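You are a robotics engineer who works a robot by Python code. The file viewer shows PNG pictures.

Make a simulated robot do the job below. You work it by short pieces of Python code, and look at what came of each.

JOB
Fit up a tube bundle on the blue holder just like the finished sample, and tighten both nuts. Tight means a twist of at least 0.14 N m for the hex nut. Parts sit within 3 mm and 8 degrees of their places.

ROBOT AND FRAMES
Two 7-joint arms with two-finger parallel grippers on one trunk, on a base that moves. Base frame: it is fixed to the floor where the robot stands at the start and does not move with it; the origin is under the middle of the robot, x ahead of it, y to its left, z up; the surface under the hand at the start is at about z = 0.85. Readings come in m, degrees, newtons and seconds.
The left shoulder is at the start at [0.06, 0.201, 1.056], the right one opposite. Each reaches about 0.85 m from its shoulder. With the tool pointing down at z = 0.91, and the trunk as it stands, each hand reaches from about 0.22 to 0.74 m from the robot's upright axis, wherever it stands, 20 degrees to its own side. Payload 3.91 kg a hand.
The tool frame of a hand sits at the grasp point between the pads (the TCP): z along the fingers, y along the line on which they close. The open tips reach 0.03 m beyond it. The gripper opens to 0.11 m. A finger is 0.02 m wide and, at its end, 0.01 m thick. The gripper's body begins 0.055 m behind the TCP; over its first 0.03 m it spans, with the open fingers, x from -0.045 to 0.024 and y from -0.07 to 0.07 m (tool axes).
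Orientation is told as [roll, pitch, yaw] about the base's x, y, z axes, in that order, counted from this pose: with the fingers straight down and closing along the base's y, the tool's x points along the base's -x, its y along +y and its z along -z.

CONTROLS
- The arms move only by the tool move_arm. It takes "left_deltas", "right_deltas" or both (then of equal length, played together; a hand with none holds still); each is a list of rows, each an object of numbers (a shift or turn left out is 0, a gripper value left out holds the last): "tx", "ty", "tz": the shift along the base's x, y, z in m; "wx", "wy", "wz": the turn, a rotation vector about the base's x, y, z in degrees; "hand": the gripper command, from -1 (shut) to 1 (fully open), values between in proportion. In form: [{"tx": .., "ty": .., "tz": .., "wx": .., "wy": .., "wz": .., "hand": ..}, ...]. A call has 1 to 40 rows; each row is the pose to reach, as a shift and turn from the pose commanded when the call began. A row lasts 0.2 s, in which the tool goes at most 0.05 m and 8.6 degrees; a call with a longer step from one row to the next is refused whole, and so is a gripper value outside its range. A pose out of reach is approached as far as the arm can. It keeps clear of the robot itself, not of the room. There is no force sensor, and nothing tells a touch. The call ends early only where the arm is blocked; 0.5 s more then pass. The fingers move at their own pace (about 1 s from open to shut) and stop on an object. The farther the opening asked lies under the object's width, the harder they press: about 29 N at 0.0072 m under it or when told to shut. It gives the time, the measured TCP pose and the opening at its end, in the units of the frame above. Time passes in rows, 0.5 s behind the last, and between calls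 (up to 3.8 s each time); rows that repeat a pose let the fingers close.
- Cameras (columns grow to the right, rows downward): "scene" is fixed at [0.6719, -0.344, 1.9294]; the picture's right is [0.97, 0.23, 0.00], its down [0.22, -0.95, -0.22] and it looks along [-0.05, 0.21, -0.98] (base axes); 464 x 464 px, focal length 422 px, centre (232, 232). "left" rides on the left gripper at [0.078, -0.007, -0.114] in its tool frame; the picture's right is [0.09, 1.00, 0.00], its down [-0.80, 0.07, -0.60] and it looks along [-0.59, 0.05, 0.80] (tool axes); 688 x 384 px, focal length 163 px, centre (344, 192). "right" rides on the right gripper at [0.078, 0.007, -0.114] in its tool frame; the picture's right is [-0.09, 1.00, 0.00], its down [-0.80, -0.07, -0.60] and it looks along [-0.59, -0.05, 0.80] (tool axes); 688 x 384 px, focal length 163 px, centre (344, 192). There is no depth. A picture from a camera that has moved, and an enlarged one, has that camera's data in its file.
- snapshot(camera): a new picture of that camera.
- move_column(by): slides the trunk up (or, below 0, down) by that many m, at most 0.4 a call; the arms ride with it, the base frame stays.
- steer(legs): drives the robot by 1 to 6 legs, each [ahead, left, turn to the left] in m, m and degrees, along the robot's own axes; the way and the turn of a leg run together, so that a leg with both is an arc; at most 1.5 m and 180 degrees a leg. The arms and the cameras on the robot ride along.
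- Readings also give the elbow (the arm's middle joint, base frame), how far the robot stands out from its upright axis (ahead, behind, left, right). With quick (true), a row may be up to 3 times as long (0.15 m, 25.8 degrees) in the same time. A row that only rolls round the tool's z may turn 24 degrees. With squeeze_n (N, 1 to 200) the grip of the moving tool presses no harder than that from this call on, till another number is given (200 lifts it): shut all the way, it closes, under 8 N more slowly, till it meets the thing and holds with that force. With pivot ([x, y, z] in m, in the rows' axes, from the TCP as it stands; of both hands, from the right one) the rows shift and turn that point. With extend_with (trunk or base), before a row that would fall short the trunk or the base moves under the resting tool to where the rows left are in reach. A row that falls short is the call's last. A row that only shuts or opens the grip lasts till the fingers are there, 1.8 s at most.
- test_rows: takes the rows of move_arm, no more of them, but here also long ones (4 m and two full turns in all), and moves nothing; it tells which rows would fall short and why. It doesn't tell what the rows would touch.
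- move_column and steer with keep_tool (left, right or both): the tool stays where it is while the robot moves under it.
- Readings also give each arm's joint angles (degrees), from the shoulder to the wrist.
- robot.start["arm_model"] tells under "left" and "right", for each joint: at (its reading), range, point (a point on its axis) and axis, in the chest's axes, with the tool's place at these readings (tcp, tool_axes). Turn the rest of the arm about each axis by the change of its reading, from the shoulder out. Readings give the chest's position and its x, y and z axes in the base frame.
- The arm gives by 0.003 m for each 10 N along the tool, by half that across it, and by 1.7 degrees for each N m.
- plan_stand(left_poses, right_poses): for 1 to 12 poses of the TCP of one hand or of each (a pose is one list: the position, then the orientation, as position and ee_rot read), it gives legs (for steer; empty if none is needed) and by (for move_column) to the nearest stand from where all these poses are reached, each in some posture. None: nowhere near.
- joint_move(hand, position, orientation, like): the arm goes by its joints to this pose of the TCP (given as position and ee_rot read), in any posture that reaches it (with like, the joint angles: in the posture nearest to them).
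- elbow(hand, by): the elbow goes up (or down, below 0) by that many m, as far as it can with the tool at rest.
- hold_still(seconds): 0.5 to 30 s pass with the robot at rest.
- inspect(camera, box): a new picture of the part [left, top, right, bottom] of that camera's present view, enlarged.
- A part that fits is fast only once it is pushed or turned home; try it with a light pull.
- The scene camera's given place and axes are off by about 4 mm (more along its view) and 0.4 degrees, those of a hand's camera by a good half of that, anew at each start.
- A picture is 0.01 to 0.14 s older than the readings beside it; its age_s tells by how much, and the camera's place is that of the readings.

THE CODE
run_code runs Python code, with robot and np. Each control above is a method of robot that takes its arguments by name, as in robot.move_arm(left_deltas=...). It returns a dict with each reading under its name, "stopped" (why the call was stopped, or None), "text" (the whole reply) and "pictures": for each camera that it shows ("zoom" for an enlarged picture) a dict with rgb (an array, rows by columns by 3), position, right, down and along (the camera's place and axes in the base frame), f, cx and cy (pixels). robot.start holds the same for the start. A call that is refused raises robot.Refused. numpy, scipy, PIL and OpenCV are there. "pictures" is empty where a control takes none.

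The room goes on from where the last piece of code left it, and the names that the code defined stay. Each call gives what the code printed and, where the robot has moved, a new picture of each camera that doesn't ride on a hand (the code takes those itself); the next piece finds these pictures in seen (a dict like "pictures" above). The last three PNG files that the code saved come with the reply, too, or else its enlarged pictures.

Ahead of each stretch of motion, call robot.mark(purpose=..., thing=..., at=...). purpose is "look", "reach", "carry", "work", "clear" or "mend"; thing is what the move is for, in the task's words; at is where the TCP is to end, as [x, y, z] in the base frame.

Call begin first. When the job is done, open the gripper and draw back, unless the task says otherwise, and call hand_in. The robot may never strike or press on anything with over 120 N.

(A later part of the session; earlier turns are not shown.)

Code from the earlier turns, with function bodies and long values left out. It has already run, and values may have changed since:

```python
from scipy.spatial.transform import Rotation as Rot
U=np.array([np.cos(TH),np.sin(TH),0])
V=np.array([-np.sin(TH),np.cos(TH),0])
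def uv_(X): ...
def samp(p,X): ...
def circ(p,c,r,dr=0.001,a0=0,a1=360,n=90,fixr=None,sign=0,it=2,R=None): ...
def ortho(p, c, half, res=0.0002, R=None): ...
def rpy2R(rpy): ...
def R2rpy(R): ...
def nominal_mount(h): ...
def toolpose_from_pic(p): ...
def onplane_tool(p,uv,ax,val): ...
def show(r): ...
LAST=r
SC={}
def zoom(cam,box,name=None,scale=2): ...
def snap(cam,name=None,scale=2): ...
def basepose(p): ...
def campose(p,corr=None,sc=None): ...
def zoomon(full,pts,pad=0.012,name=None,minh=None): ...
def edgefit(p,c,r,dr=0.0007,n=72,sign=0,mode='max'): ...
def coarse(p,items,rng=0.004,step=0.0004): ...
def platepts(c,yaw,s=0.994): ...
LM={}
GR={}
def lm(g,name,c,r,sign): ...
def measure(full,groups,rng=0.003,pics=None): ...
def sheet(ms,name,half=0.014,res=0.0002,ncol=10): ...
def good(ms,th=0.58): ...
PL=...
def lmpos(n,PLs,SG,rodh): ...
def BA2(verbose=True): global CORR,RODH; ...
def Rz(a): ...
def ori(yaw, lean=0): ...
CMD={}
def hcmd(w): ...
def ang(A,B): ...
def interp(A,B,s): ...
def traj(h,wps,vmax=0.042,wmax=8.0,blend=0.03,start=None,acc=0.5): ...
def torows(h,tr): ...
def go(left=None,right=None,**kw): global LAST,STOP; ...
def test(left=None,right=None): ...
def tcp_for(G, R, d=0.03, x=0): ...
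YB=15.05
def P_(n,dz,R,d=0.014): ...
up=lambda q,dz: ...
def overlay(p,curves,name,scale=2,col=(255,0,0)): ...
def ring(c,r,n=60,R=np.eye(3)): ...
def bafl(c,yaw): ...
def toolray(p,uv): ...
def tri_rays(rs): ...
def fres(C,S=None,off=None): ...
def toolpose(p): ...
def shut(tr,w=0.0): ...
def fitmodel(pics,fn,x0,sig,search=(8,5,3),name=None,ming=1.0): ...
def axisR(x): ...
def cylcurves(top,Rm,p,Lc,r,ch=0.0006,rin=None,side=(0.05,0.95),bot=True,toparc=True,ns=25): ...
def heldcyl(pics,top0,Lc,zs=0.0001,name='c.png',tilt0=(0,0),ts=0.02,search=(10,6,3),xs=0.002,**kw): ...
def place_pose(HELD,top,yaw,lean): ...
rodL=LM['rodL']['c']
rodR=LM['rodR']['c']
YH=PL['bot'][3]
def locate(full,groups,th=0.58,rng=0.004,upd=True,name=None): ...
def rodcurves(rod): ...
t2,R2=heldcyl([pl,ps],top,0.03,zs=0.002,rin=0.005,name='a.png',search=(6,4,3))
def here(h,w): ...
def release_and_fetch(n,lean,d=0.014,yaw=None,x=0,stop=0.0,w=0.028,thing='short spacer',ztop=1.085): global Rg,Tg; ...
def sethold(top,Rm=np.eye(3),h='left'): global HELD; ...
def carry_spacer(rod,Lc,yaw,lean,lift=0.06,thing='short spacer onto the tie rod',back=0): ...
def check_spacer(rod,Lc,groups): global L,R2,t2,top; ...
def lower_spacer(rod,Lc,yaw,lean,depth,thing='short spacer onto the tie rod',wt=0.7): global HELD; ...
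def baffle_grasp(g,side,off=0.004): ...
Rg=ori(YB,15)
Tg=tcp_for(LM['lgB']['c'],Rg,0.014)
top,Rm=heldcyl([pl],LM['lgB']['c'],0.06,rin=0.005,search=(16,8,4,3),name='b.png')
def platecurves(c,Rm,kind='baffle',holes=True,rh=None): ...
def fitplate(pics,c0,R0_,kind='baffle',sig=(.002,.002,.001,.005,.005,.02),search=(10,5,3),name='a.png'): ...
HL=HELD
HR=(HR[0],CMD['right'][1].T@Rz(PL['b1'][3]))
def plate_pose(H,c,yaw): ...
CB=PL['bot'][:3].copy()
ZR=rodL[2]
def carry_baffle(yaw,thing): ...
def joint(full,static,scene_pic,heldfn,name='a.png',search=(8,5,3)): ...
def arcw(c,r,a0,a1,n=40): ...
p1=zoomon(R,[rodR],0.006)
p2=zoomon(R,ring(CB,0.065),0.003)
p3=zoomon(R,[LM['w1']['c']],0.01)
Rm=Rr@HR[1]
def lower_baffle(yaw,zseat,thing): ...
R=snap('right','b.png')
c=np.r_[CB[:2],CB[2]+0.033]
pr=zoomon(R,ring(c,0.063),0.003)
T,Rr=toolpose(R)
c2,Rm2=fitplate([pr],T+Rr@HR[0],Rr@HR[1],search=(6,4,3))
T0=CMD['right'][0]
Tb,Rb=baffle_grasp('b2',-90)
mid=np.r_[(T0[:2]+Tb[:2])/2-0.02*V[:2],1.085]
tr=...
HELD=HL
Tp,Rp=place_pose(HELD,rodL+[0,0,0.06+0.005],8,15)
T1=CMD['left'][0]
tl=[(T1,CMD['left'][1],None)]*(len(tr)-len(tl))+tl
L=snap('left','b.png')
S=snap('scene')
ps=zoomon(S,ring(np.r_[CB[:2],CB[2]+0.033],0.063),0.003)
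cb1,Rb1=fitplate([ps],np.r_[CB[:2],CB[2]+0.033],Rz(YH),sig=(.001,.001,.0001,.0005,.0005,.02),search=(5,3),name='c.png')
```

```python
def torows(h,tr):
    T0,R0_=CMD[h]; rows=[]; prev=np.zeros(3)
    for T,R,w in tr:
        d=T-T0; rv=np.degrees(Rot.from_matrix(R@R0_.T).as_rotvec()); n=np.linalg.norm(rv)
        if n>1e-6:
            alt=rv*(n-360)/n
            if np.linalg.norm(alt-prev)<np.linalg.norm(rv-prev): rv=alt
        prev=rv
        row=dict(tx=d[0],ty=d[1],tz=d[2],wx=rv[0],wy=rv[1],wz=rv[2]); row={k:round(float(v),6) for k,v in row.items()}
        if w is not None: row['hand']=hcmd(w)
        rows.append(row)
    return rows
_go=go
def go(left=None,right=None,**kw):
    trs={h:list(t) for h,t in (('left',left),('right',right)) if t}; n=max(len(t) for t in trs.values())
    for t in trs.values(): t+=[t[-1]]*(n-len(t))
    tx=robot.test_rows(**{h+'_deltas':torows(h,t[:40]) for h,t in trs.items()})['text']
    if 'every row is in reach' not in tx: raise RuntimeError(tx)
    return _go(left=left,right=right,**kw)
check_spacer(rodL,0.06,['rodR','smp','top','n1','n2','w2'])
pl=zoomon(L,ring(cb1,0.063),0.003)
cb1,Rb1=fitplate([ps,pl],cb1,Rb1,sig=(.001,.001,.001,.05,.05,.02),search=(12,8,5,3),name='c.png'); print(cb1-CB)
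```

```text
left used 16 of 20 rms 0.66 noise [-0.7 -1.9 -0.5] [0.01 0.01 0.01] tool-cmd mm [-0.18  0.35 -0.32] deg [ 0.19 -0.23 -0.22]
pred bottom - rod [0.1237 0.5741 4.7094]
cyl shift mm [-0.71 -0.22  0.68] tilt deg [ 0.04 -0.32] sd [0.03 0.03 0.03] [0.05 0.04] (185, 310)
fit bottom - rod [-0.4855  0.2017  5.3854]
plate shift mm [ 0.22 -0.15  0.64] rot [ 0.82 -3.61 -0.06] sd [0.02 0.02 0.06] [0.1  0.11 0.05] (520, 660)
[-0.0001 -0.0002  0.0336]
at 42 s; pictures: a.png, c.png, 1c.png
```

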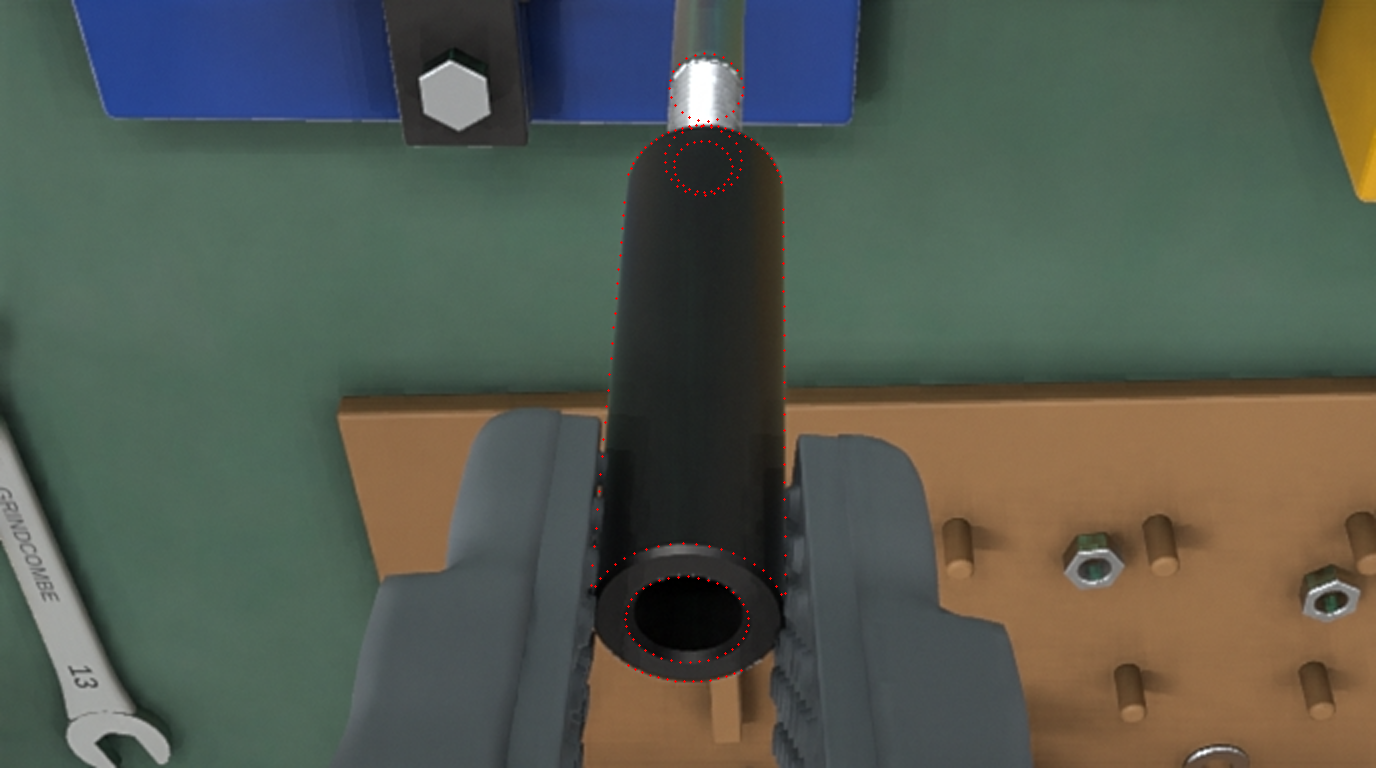

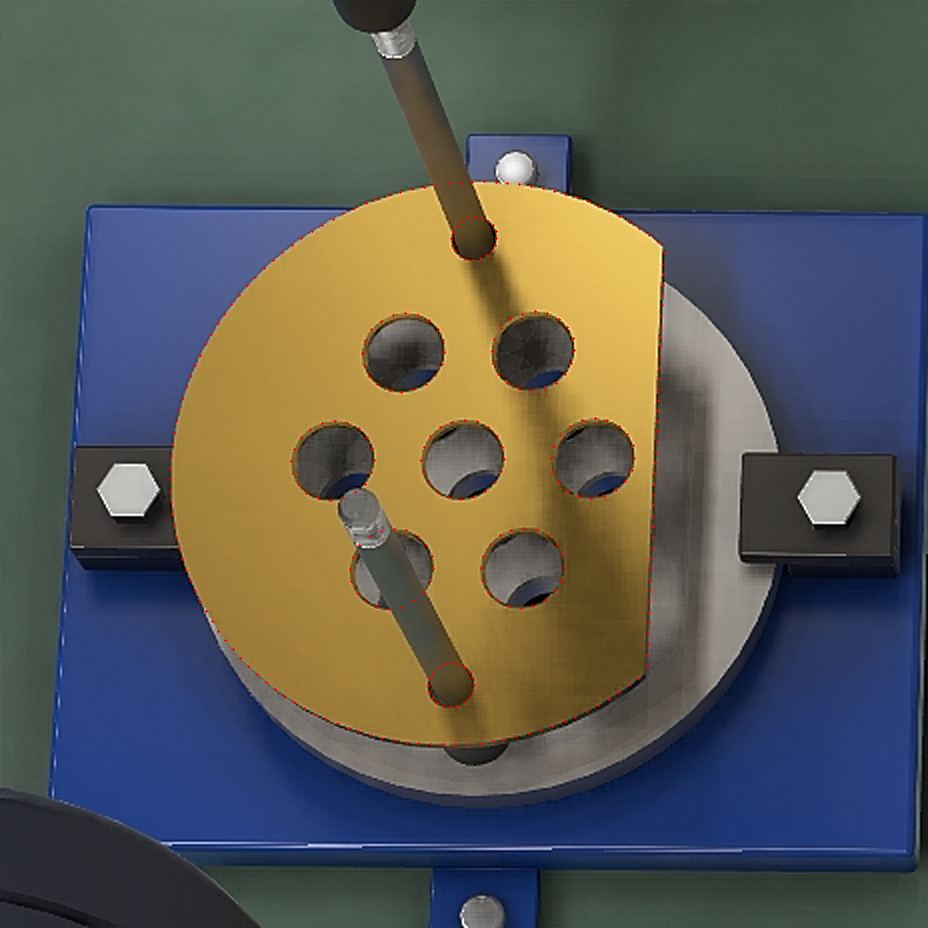

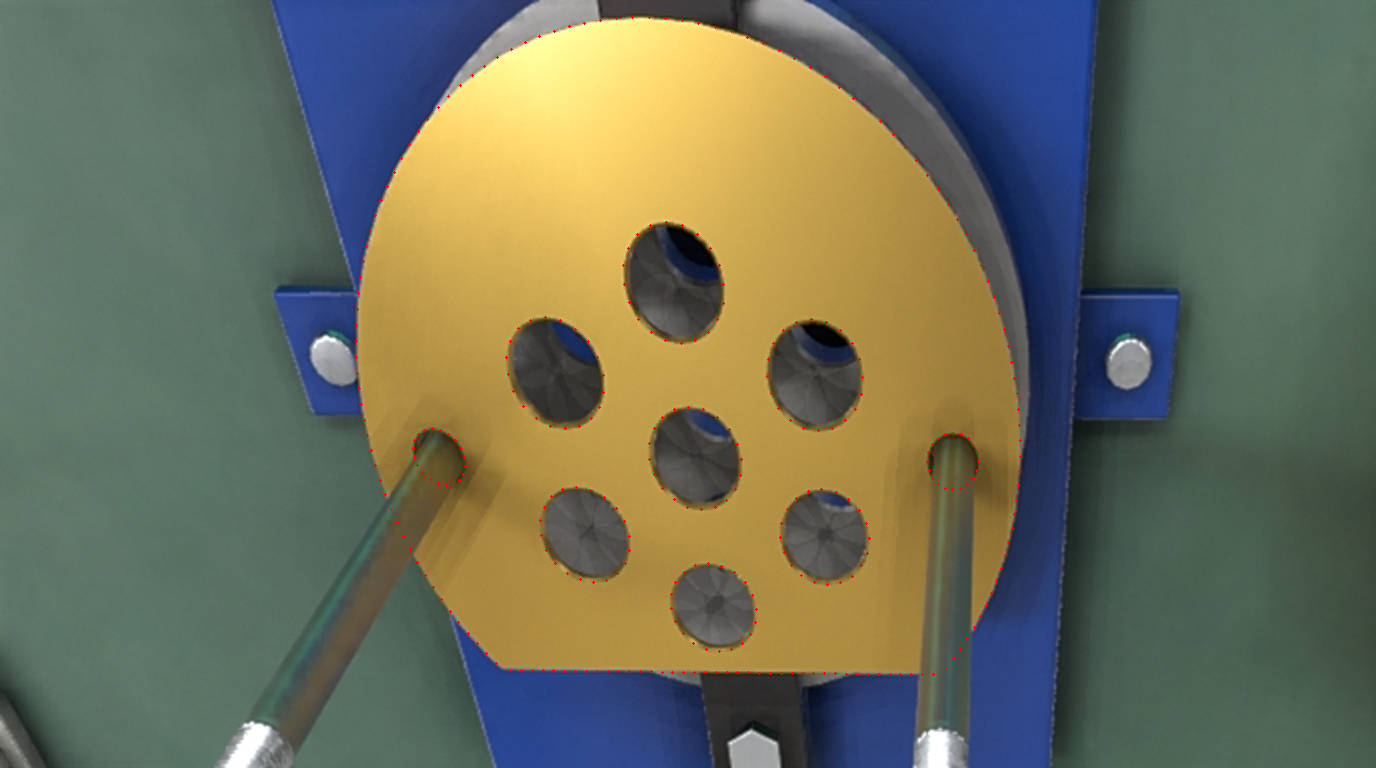

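```python
def lower_spacer(rod,Lc,yaw,lean,depth,thing='short spacer onto the tie rod',wt=0.7,groups=('top','w1','n1','n2')):
    global HELD
    T,Rr=CMD['left']; HELD=(Rr.T@(wt*t2+(1-wt)*top-T),HELD[1])
    Tp,Rp=place_pose(HELD,rod+[0,0,Lc+0.002],yaw,lean); Te=Tp-[0,0,Lc+0.002+depth]
    robot.mark(purpose='carry',thing=thing,at=Te.tolist())
    go(left=traj('left',[dict(T=Tp,R=Rp,v=0.004,b=0),dict(T=Tp-[0,0,0.008],v=0.005,b=0),dict(T=Te+[0,0,.006],v=0.022,b=0),dict(T=Te,v=0.006)]))
    L=snap('left','b.png'); locate(L,list(groups),upd=False)
    T,Rr=toolpose(L); tp=T+Rr@HELD[0]; print('top-rod',(tp-rod)*1000)
    pl=zoomon(L,[tp+[0,0,.02],tp-[0,0,Lc+.015]],0.012)
    overlay(pl,cylcurves(tp,Rr@HELD[1],pl,Lc,0.008,rin=0.005),'a.png')
lower_spacer(rodL,0.06,8,15,ZR-(CB[2]+0.093),'long spacer onto the tie rod')
```

```text
t=44.6 rows=9 left: err mm [1.4 0.9 0.2] deg [ 0.19  0.37 -0.32] w 0.015 elbow [0.211 0.059 1.427] q [-28.9, 25.3, -8.8, 126.4, -44.8, 28.2, 55.4] chest z 1.1147
left used 6 of 11 rms 0.17 noise [-0.6 -0.2  0.2] [-0.01 -0.01  0.07] tool-cmd mm [0.89 0.68 0.02] deg [ 0.06  0.33 -0.38]
top-rod [  0.8095   0.6622 -57.73  ]
at 45 s; pictures: scene, b.png, a.png
```

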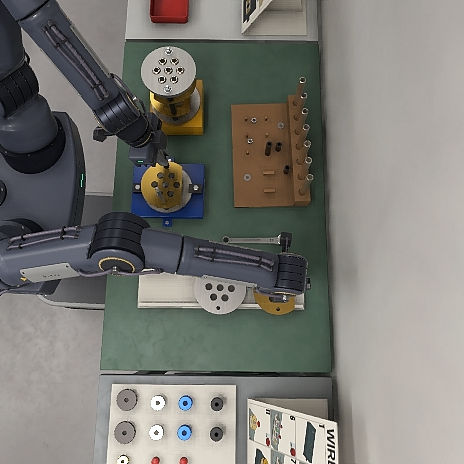

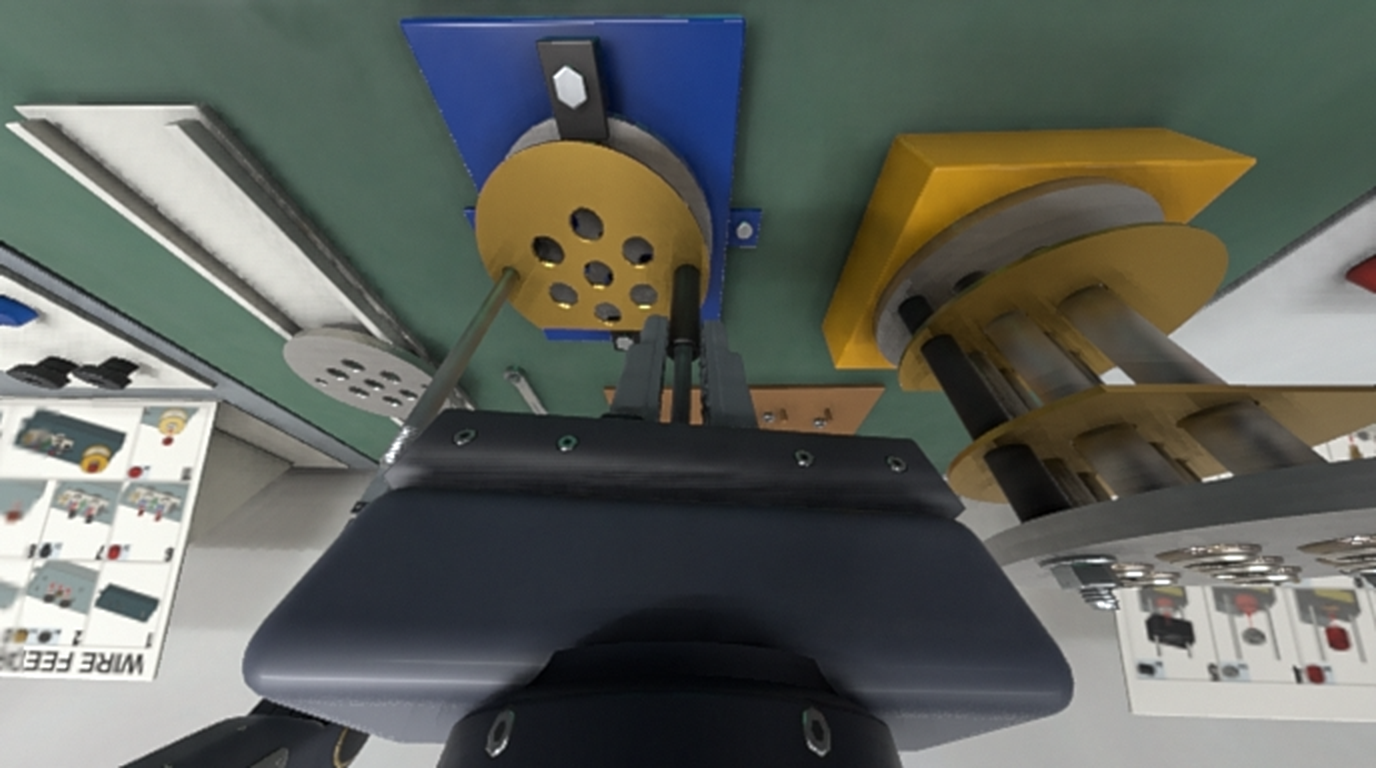

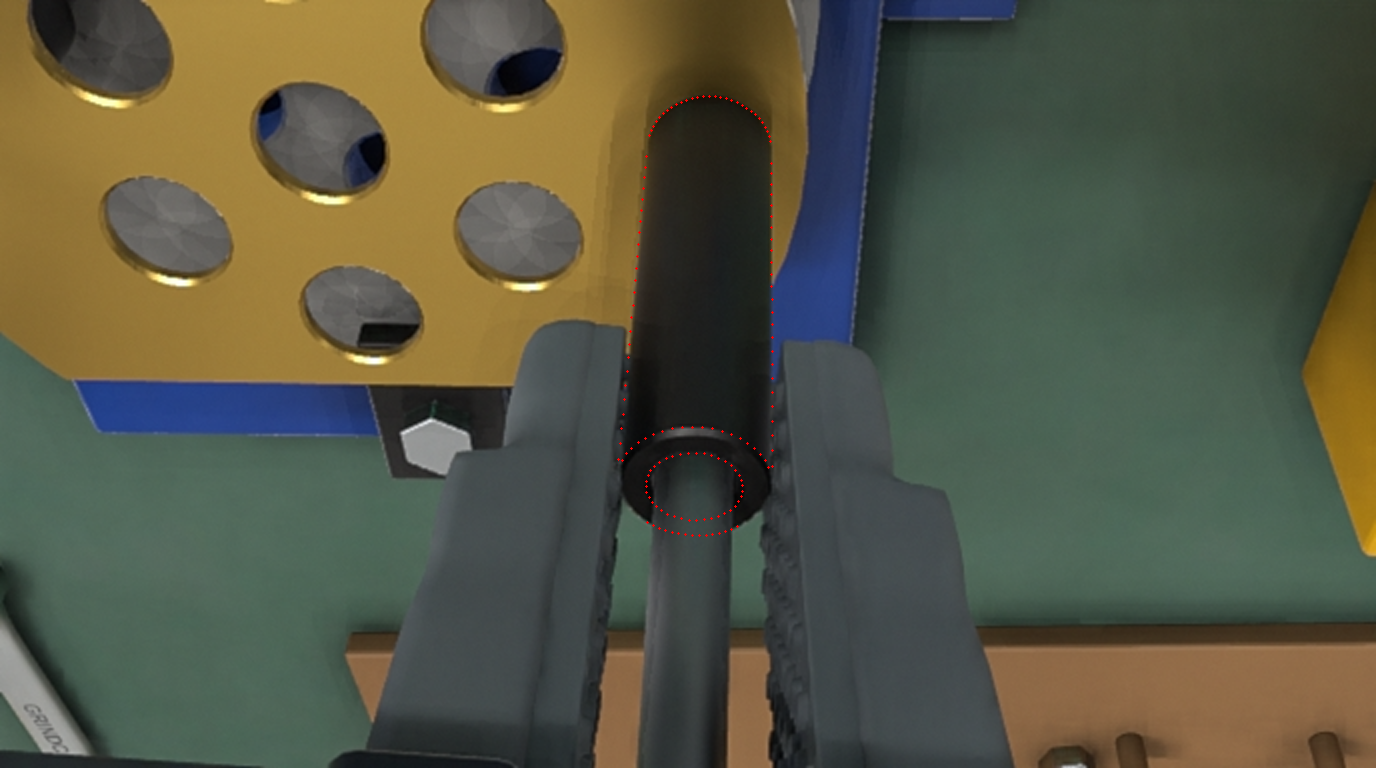

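```python
def release_and_fetch(n,lean,d=0.014,yaw=None,x=0,stop=0.0,w=0.028,thing='short spacer',ztop=1.085,right=None):
    global Rg,Tg
    yaw=YB if yaw is None else yaw
    Rg=ori(yaw,lean); Tg=tcp_for(LM[n]['c'],Rg,d,x); T0=CMD['left'][0]
    robot.mark(purpose='clear',thing='spacer on the tie rod',at=T0.tolist())
    go(left=here('left',w))
    wp=[dict(T=np.r_[T0[:2],max(ztop,T0[2]+0.03)],b=0.025),dict(T=np.r_[Tg[:2]-0.01*U[:2],1.04],R=Rg,b=0.07),dict(T=Tg+[0,0,stop+0.025],b=0),dict(T=Tg+[0,0,stop],v=0.015)]
    tr=traj('left',wp)
    robot.mark(purpose='reach',thing=thing,at=Tg.tolist())
    go(left=tr if stop else shut(tr),squeeze_n=20)
release_and_fetch('lgA',15,thing='long spacer')
L=snap('left'); locate(L,['spC','spD','w1','w2','n1','n2'])
pl=zoomon(L,[LM['lgA']['c'],LM['lgA']['c']-[0,0,.06]],0.015)
top,Rm=heldcyl([pl],LM['lgA']['c'],0.06,rin=0.005,search=(16,8,4,3),name='b.png'); sethold(top)
assert 0.013<LAST['left_grip_width']<0.017 and np.linalg.norm(HELD[0]-[0,0,.016])<0.003
carry_spacer(rodR,0.06,8,15,lift=0.12,thing='long spacer onto the tie rod')
check_spacer(rodR,0.06,['rodL','smp','top','n1','n2','w2','w1'])
```

```text
t=45.4 rows=1 left: err mm [1.6 0.8 0.6] deg [0.09 0.36 0.15] w 0.0283 elbow [0.211 0.059 1.427] q [-29.0, 25.3, -8.8, 126.2, -44.5, 28.5, 55.7] chest z 1.1146
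t=49.7 rows=14 left: err mm [1.5 0.7 0.5] deg [-0.09 -0.03  0.02] w 0.0153 elbow [0.365 0.05  1.299] q [-6.1, 56.7, -5.4, 68.5, -24.9, 43.4, 22.0] chest z 1.1165
left used 5 of 6 rms 0.42 noise [-0.1 -1.7 -0.1] [ 0.02 -0.02  0.02] tool-cmd mm [ 1.35 -0.37 -0.15] deg [-0.16  0.17  0.08]
cyl shift mm [ 0.35 -0.56  0.04] tilt deg [0.24 0.33] sd [0.09 0.05 0.09] [0.06 0.07] (110, 155)
held [ 0.8784  0.103  15.5509]
t=52.7 rows=13 left: err mm [-0.5  0.3 -1. ] deg [ 0.23 -0.17  0.03] w 0.0153 elbow [0.18  0.053 1.438] q [-40.7, 22.2, 0.8, 107.6, -30.5, 55.3, 54.7] chest z 1.1165
left used 14 of 21 rms 0.77 noise [ 0.8 -0.4  1.3] [ 0.05  0.04 -0.04] tool-cmd mm [-0.66 -0.1  -0.22] deg [ 0.17 -0.12 -0.04]
pred bottom - rod [-0.495   0.1288  4.7925]
cyl shift mm [-0.61 -0.12  0.63] tilt deg [ 0.31 -0.14] sd [0.03 0.03 0.03] [0.04 0.04] (190, 310)
fit bottom - rod [-1.09    0.1516  5.421 ]
at 53 s; pictures: scene, b.png, 1a.png, a.png
```

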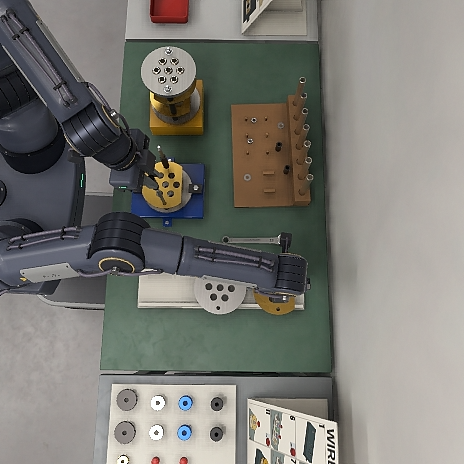

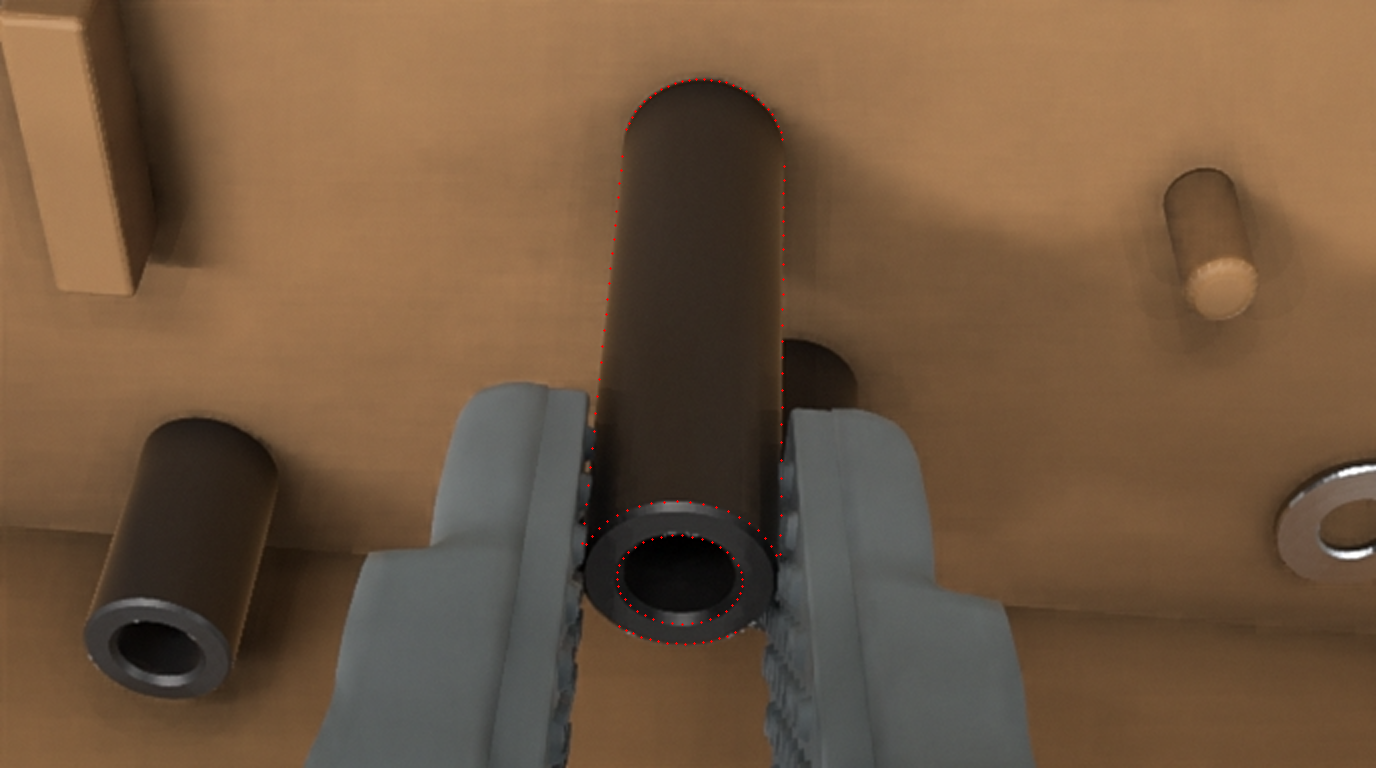

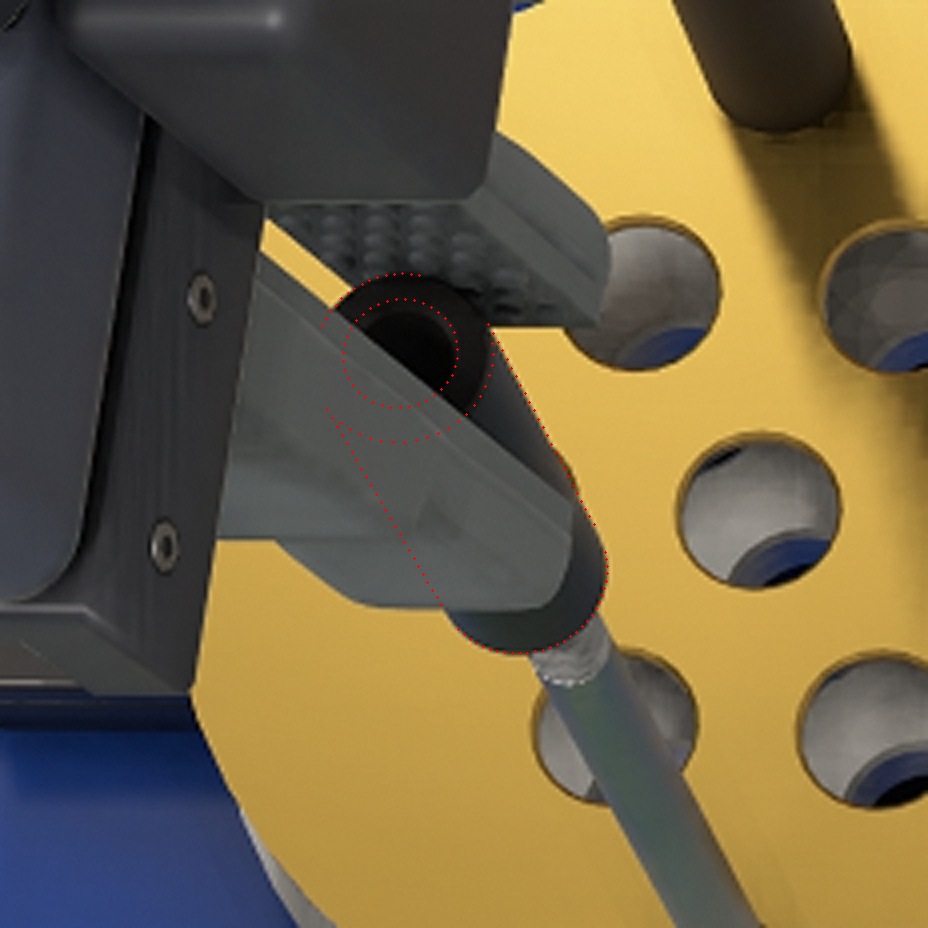

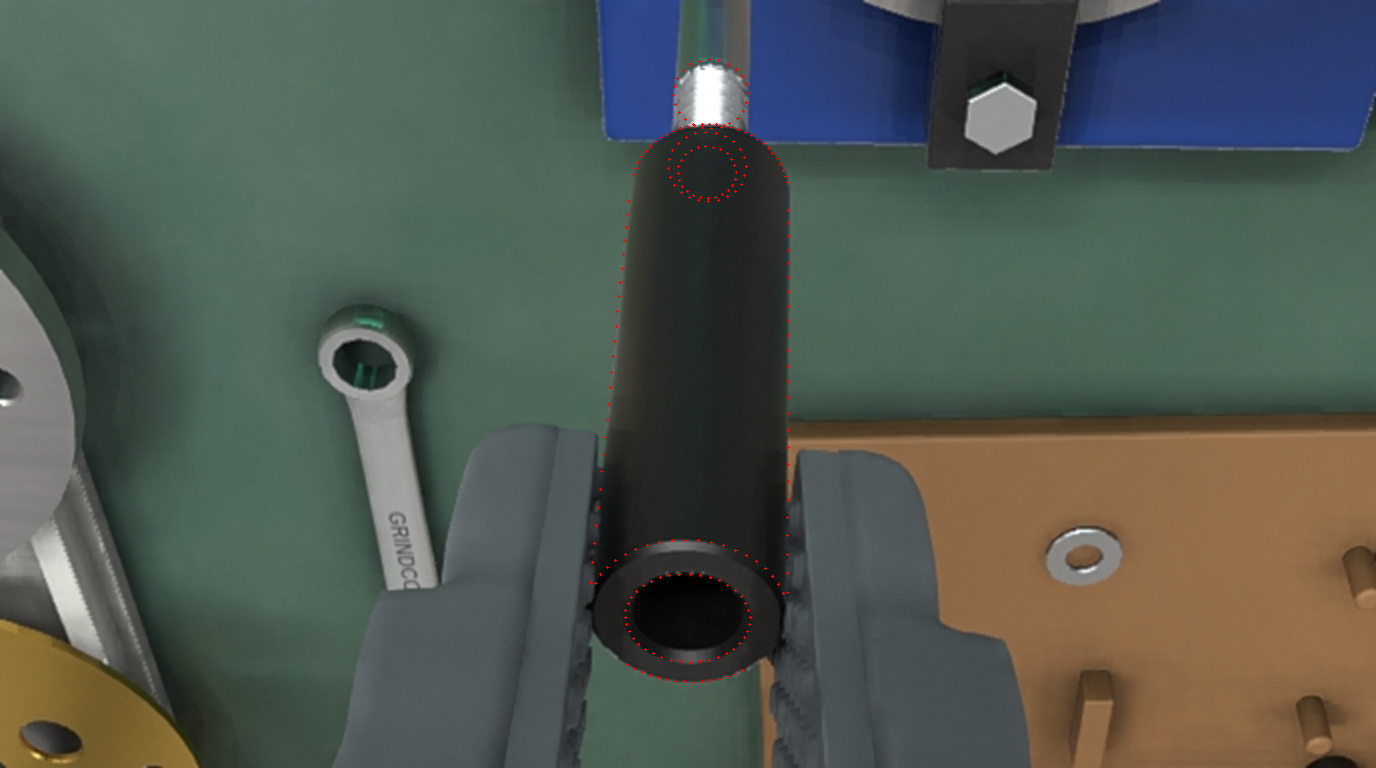

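```python
lower_spacer(rodR,0.06,8,15,ZR-(CB[2]+0.093),'long spacer onto the tie rod',wt=0.8)
R=snap('right'); locate(R,['top','b2'],name='c.png');
```

```text
t=54.8 rows=9 left: err mm [ 0.6 -0.1  0.2] deg [-0.28 -0.04 -0.  ] w 0.0153 elbow [ 0.231 -0.008  1.417] q [-40.5, 35.7, -6.1, 116.7, -40.0, 32.6, 65.2] chest z 1.1165
left used 6 of 11 rms 0.14 noise [ 0.2 -1.6 -0. ] [ 0.03 -0.01 -0.03] tool-cmd mm [0.15 0.37 0.19] deg [-0.26  0.05 -0.06]
top-rod [  0.1415   0.3021 -57.5405]
right used 16 of 16 rms 0.31 noise [-0.2 -1.2 -0.3] [ 0.01 -0.   -0.02] tool-cmd mm [ 0.84 -0.86 -0.94] deg [0.02 0.3  0.31]
at 55 s; pictures: scene, b.png, a.png, c.png
```

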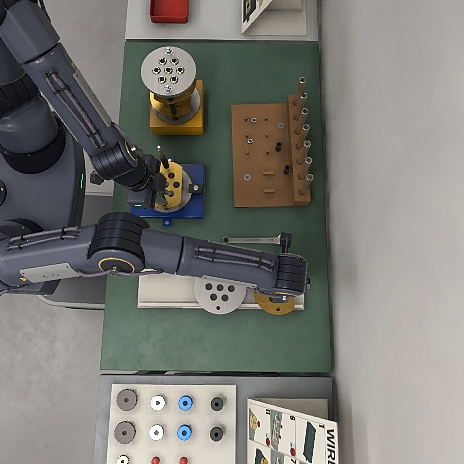

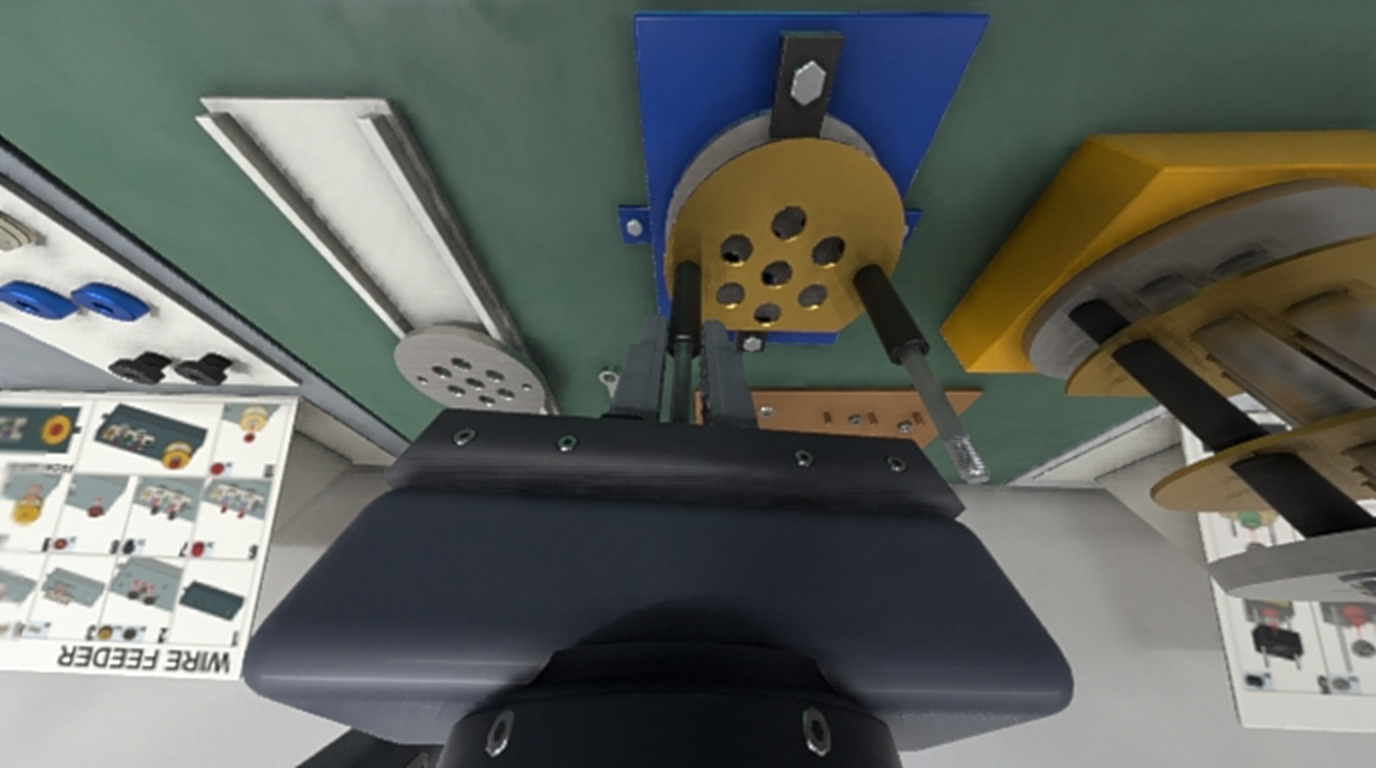

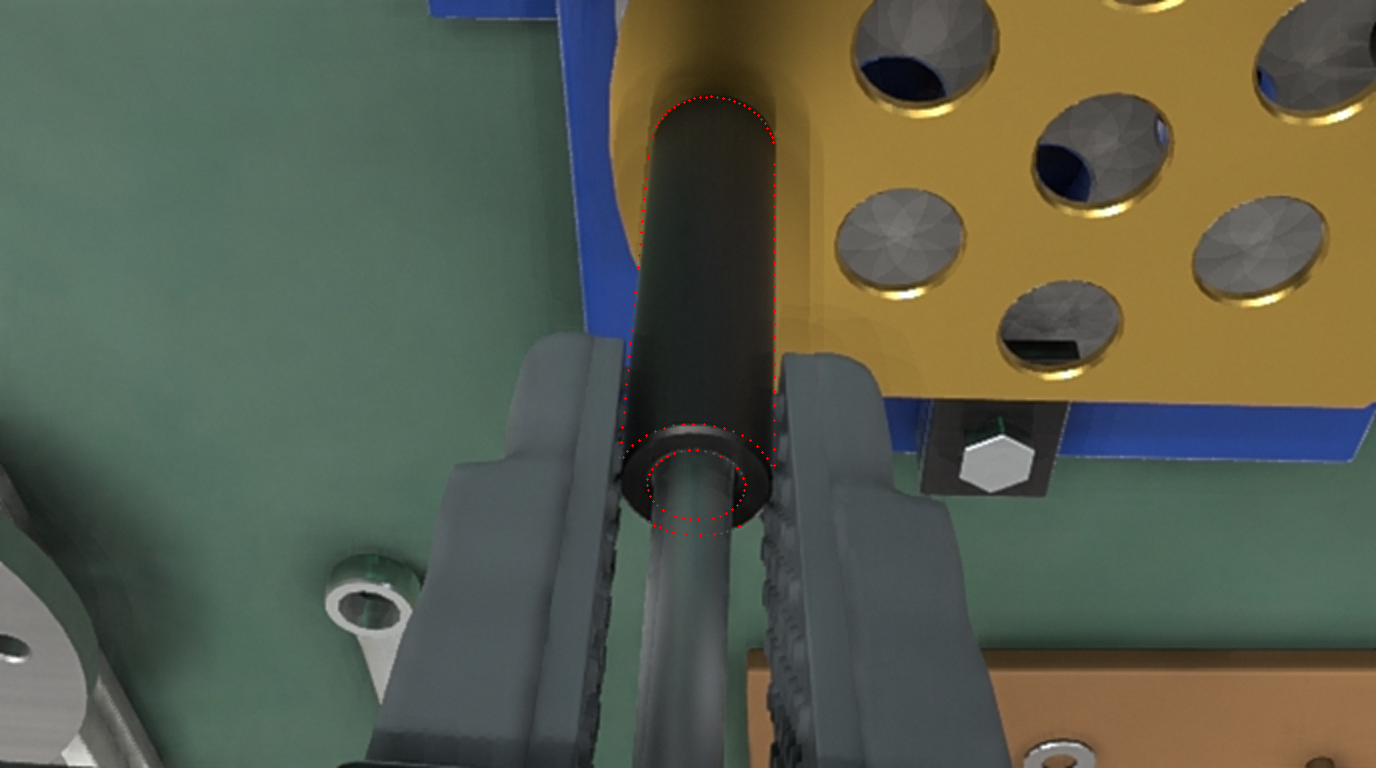

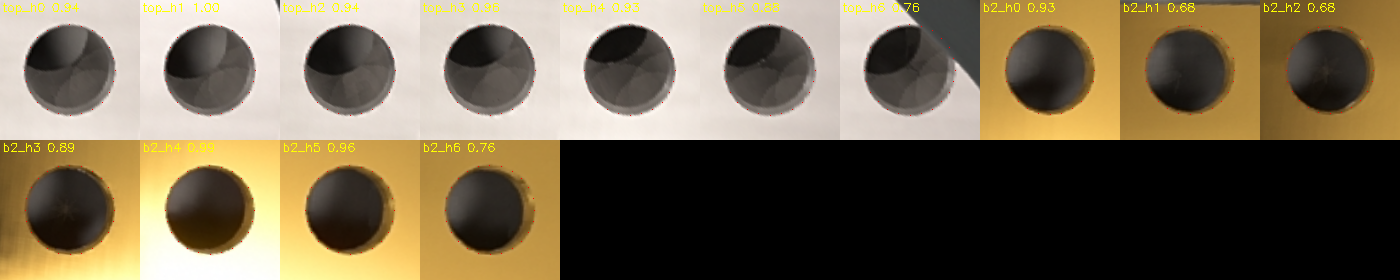

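```python
T0=CMD['left'][0]
robot.mark(purpose='clear',thing='spacer on the tie rod',at=T0.tolist())
go(left=here('left',0.028))
Rg=ori(YB,17); Tg=tcp_for(LM['spD']['c'],Rg,0.014)
tl=traj('left',[dict(T=np.r_[T0[:2],1.09],b=0.025),dict(T=np.r_[Tg[:2]-0.012*U[:2],1.05],R=Rg,b=0.07),dict(T=Tg+[0,0,0.025],b=0),dict(T=Tg,v=0.015)])
Tb,Rb=baffle_grasp('b2',-90); Tb=Tb+0.0003*U
tr=traj('right',[dict(T=Tb+[0,0,0.022],R=Rb,v=0.007,b=0),dict(T=Tb,v=0.007)])
tr=[(CMD['right'][0],CMD['right'][1],None)]*(len(tl)-len(tr))+tr
robot.mark(purpose='reach',thing='second baffle (right hand) and short spacer (left hand)',at=Tb.tolist())
go(left=shut(tl),right=shut(tr),squeeze_n=29)
L=snap('left'); locate(L,['spC','w1','w2','n1','n2'])
pl=zoomon(L,[LM['spD']['c'],LM['spD']['c']-[0,0,.03]],0.015)
top,Rm=heldcyl([pl],LM['spD']['c']+[0,0,.0005],0.03,rin=0.005,search=(16,8,4,3),name='b.png'); sethold(top); HL=HELD
R=snap('right','c.png')
pr=zoomon(R,ring(PL['b2'][:3],0.063),0.005)
T,Rr=toolpose(R); c0=T+Rr@(CMD['right'][1].T@(PL['b2'][:3]-CMD['right'][0]))
c,Rm=fitplate([pr],c0,Rz(PL['b2'][3]))
yaw=np.degrees(np.arctan2(Rm[1,0],Rm[0,0])); HR=(Rr.T@(c-T),Rr.T@Rz(yaw)); print(HR[0]*1000,yaw)
```

```text
t=55.6 rows=1 left: err mm [ 0.4 -1.   0.8] deg [-0.19  0.07 -0.08] w 0.0282 elbow [ 0.229 -0.009  1.418] q [-40.4, 35.7, -6.0, 116.5, -39.9, 32.8, 65.1] chest z 1.1165
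t=60.9 rows=17 left: err mm [0.3 1.3 1.4] deg [-0.45  0.19 -0.07] w 0.0145 elbow [0.382 0.055 1.269] q [-2.3, 62.0, -3.6, 62.2, -26.6, 41.4, 20.4] chest z 1.1145
t=60.9 rows=17 right: err mm [-0.4 -0.1  0.8] deg [ 0.02 -0.1  -0.22] w 0.1035 elbow [ 0.393 -0.342  1.202] q [-12.9, 78.8, -42.7, 36.6, 23.0, 70.9, 82.6] chest z 1.1145
left used 5 of 5 rms 0.23 noise [ 0.1 -1.2  0.2] [ 0.   -0.01  0.02] tool-cmd mm [0.34 1.15 0.65] deg [-0.43  0.18  0.03]
cyl shift mm [-0.08  0.75  0.07] tilt deg [0.43 0.36] sd [0.1  0.04 0.09] [0.11 0.13] (94, 155)
held [ 0.4306 -0.1814 15.9287]
plate shift mm [ 0.36 -0.63 -0.54] rot [-0.29  0.19 -0.09] sd [0.04 0.04 0.08] [0.11 0.12 0.07] (190, 330)
[-4.6917 10.7216 21.5409] 12.42547865528662
at 61 s; pictures: scene, b.png, c.png, a.png
```

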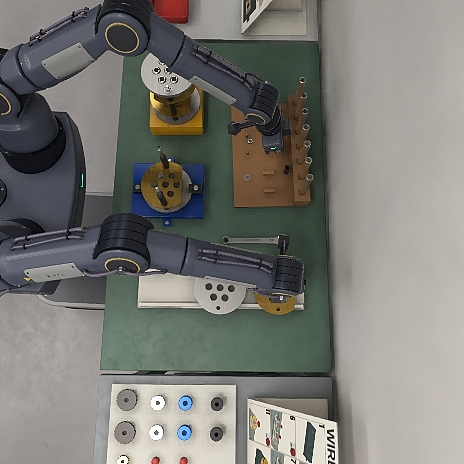

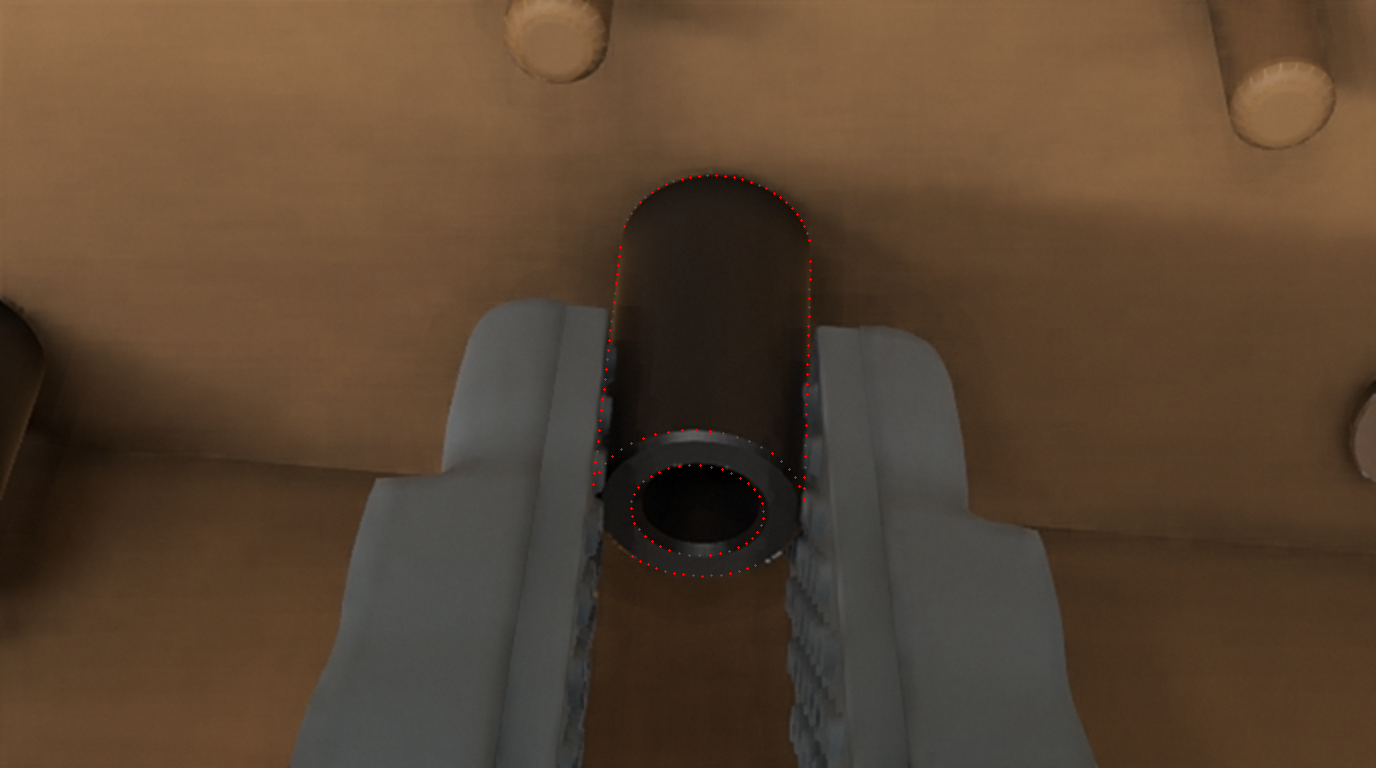

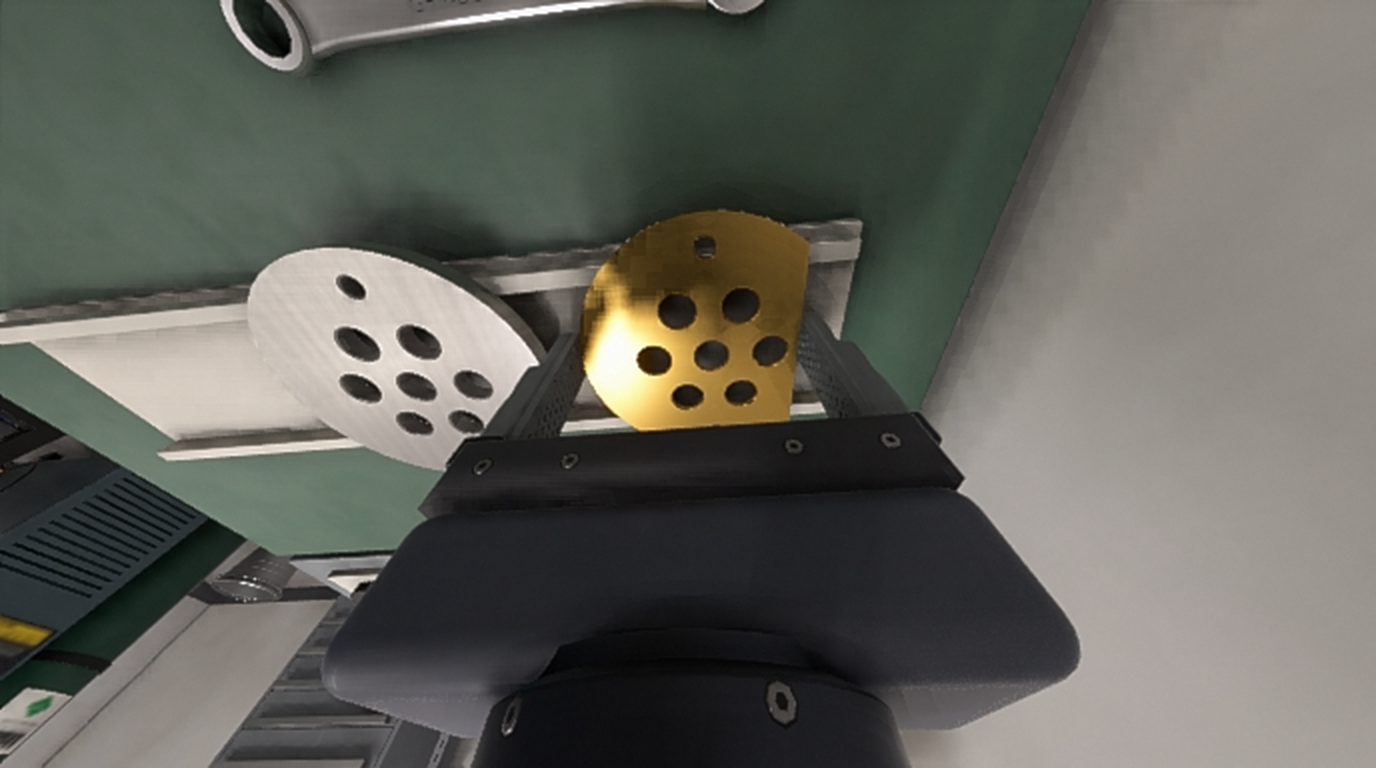

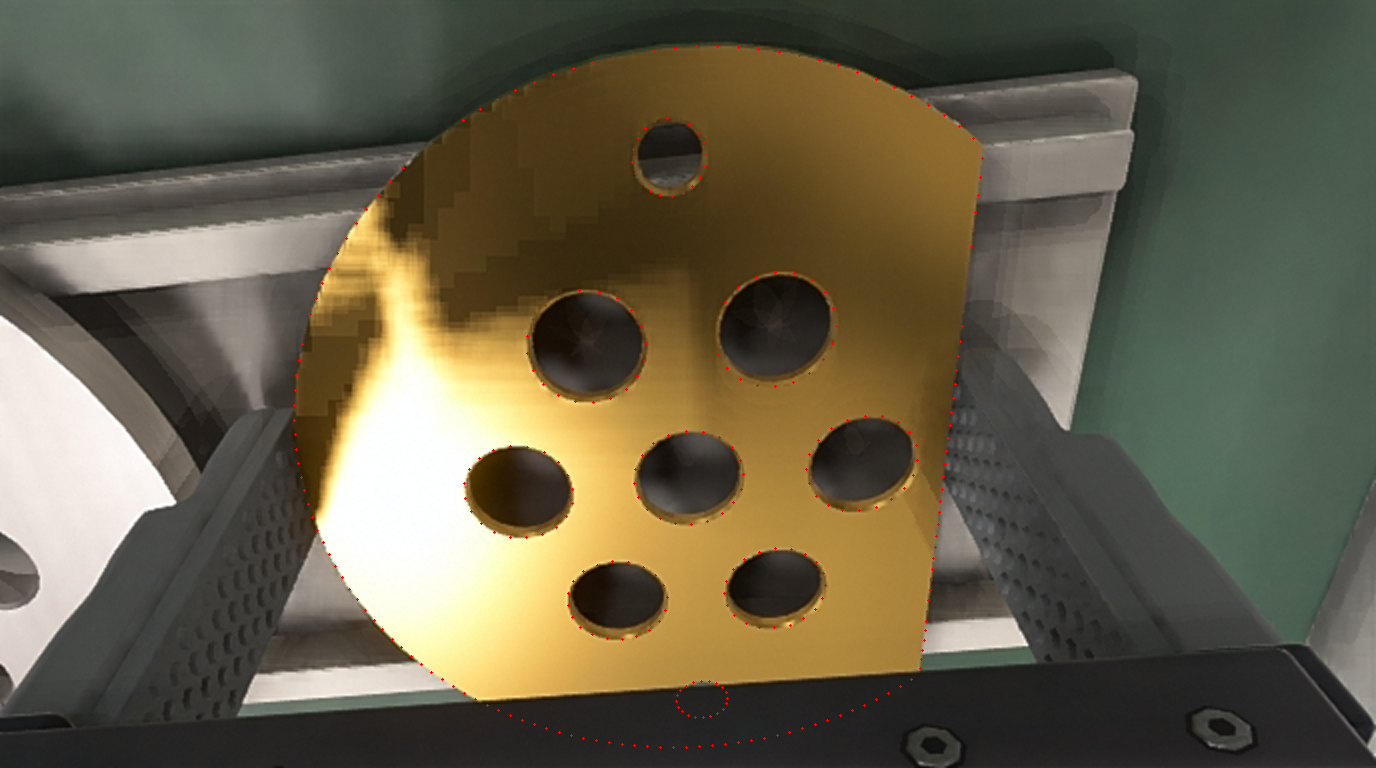

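```python
Tp,Rp,T0=carry_baffle(YH+180,'second baffle onto the tie rods')
tr=traj('right',[dict(T=T0+[0,0,0.025],v=0.012,b=0.008),dict(T=T0-0.06*U+0.02*V+[0,0,0.13],R=ori(YH-30),b=0.05),dict(T=np.r_[(0.50*U-0.28*V)[:2],Tp[2]+0.025],R=ori(YH+45),b=0.05),dict(T=Tp+[0,0,0.016],R=Rp,b=0.012),dict(T=Tp,v=0.01)])
print(len(tr),torows('right',tr)[-1])
go(right=tr)
GR.pop('b2',None)
R=snap('right');S=snap('scene')
T,Rr=toolpose(R); c=T+Rr@HR[0]
ps=zoomon(S,ring(c,0.063),0.003)
p1=zoomon(R,[rodR],0.006); cb1=np.r_[CB[:2],CB[2]+0.033]; p2=zoomon(R,ring(cb1,0.065),0.003); p3=zoomon(R,[LM['w1']['c']],0.01)
joint(R,[(p3,[ring(LM['w1']['c'],0.009,20)]),(p2,[arcw(cb1,0.063,YH-170,YH-60,60)]),(p1,[ring(rodR,0.003,30)])],ps,lambda T,Rr,p:platecurves(T+Rr@HR[0],Rr@HR[1]),search=(14,8,5,3))
T,Rr=CMD['right']; c=T+Rr@HR[0]; Rm=Rr@HR[1]
for s,rod in ((-1,rodL),(1,rodR)): print((c+Rm@[0,s*.05,0]-rod)*1000)
pr=zoomon(R,ring(c,0.063),0.003); c2,Rm2=fitplate([pr],c,Rm,search=(5,3),name=None)
```

```text
28 {'tx': -0.315219, 'ty': 0.184805, 'tz': 0.161764, 'wx': 0.081651, 'wy': -0.023221, 'wz': 180.147754}
t=67.0 rows=28 right: err mm [-0.5  2.8  2.6] deg [-0.12  0.44 -0.17] w 0.1034 elbow [ 0.224 -0.324  1.411] q [-45.1, 40.6, -6.7, 91.4, -12.2, 61.9, -45.3] chest z 1.1168
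joint: tool-cmd [-0.43  1.63  1.08] sd [0.1  0.09 0.18] (157, 440)
[-0.4152  1.7164  8.2593]
[-0.7999  1.6296  8.089 ]
plate shift mm [-0.01 -0.14 -0.19] rot [ 0.14 -0.28  0.05] sd [0.04 0.04 0.09] [0.11 0.11 0.07] (148, 330)
at 67 s; pictures: scene, 1a.png, 2a.png, 3a.png
```

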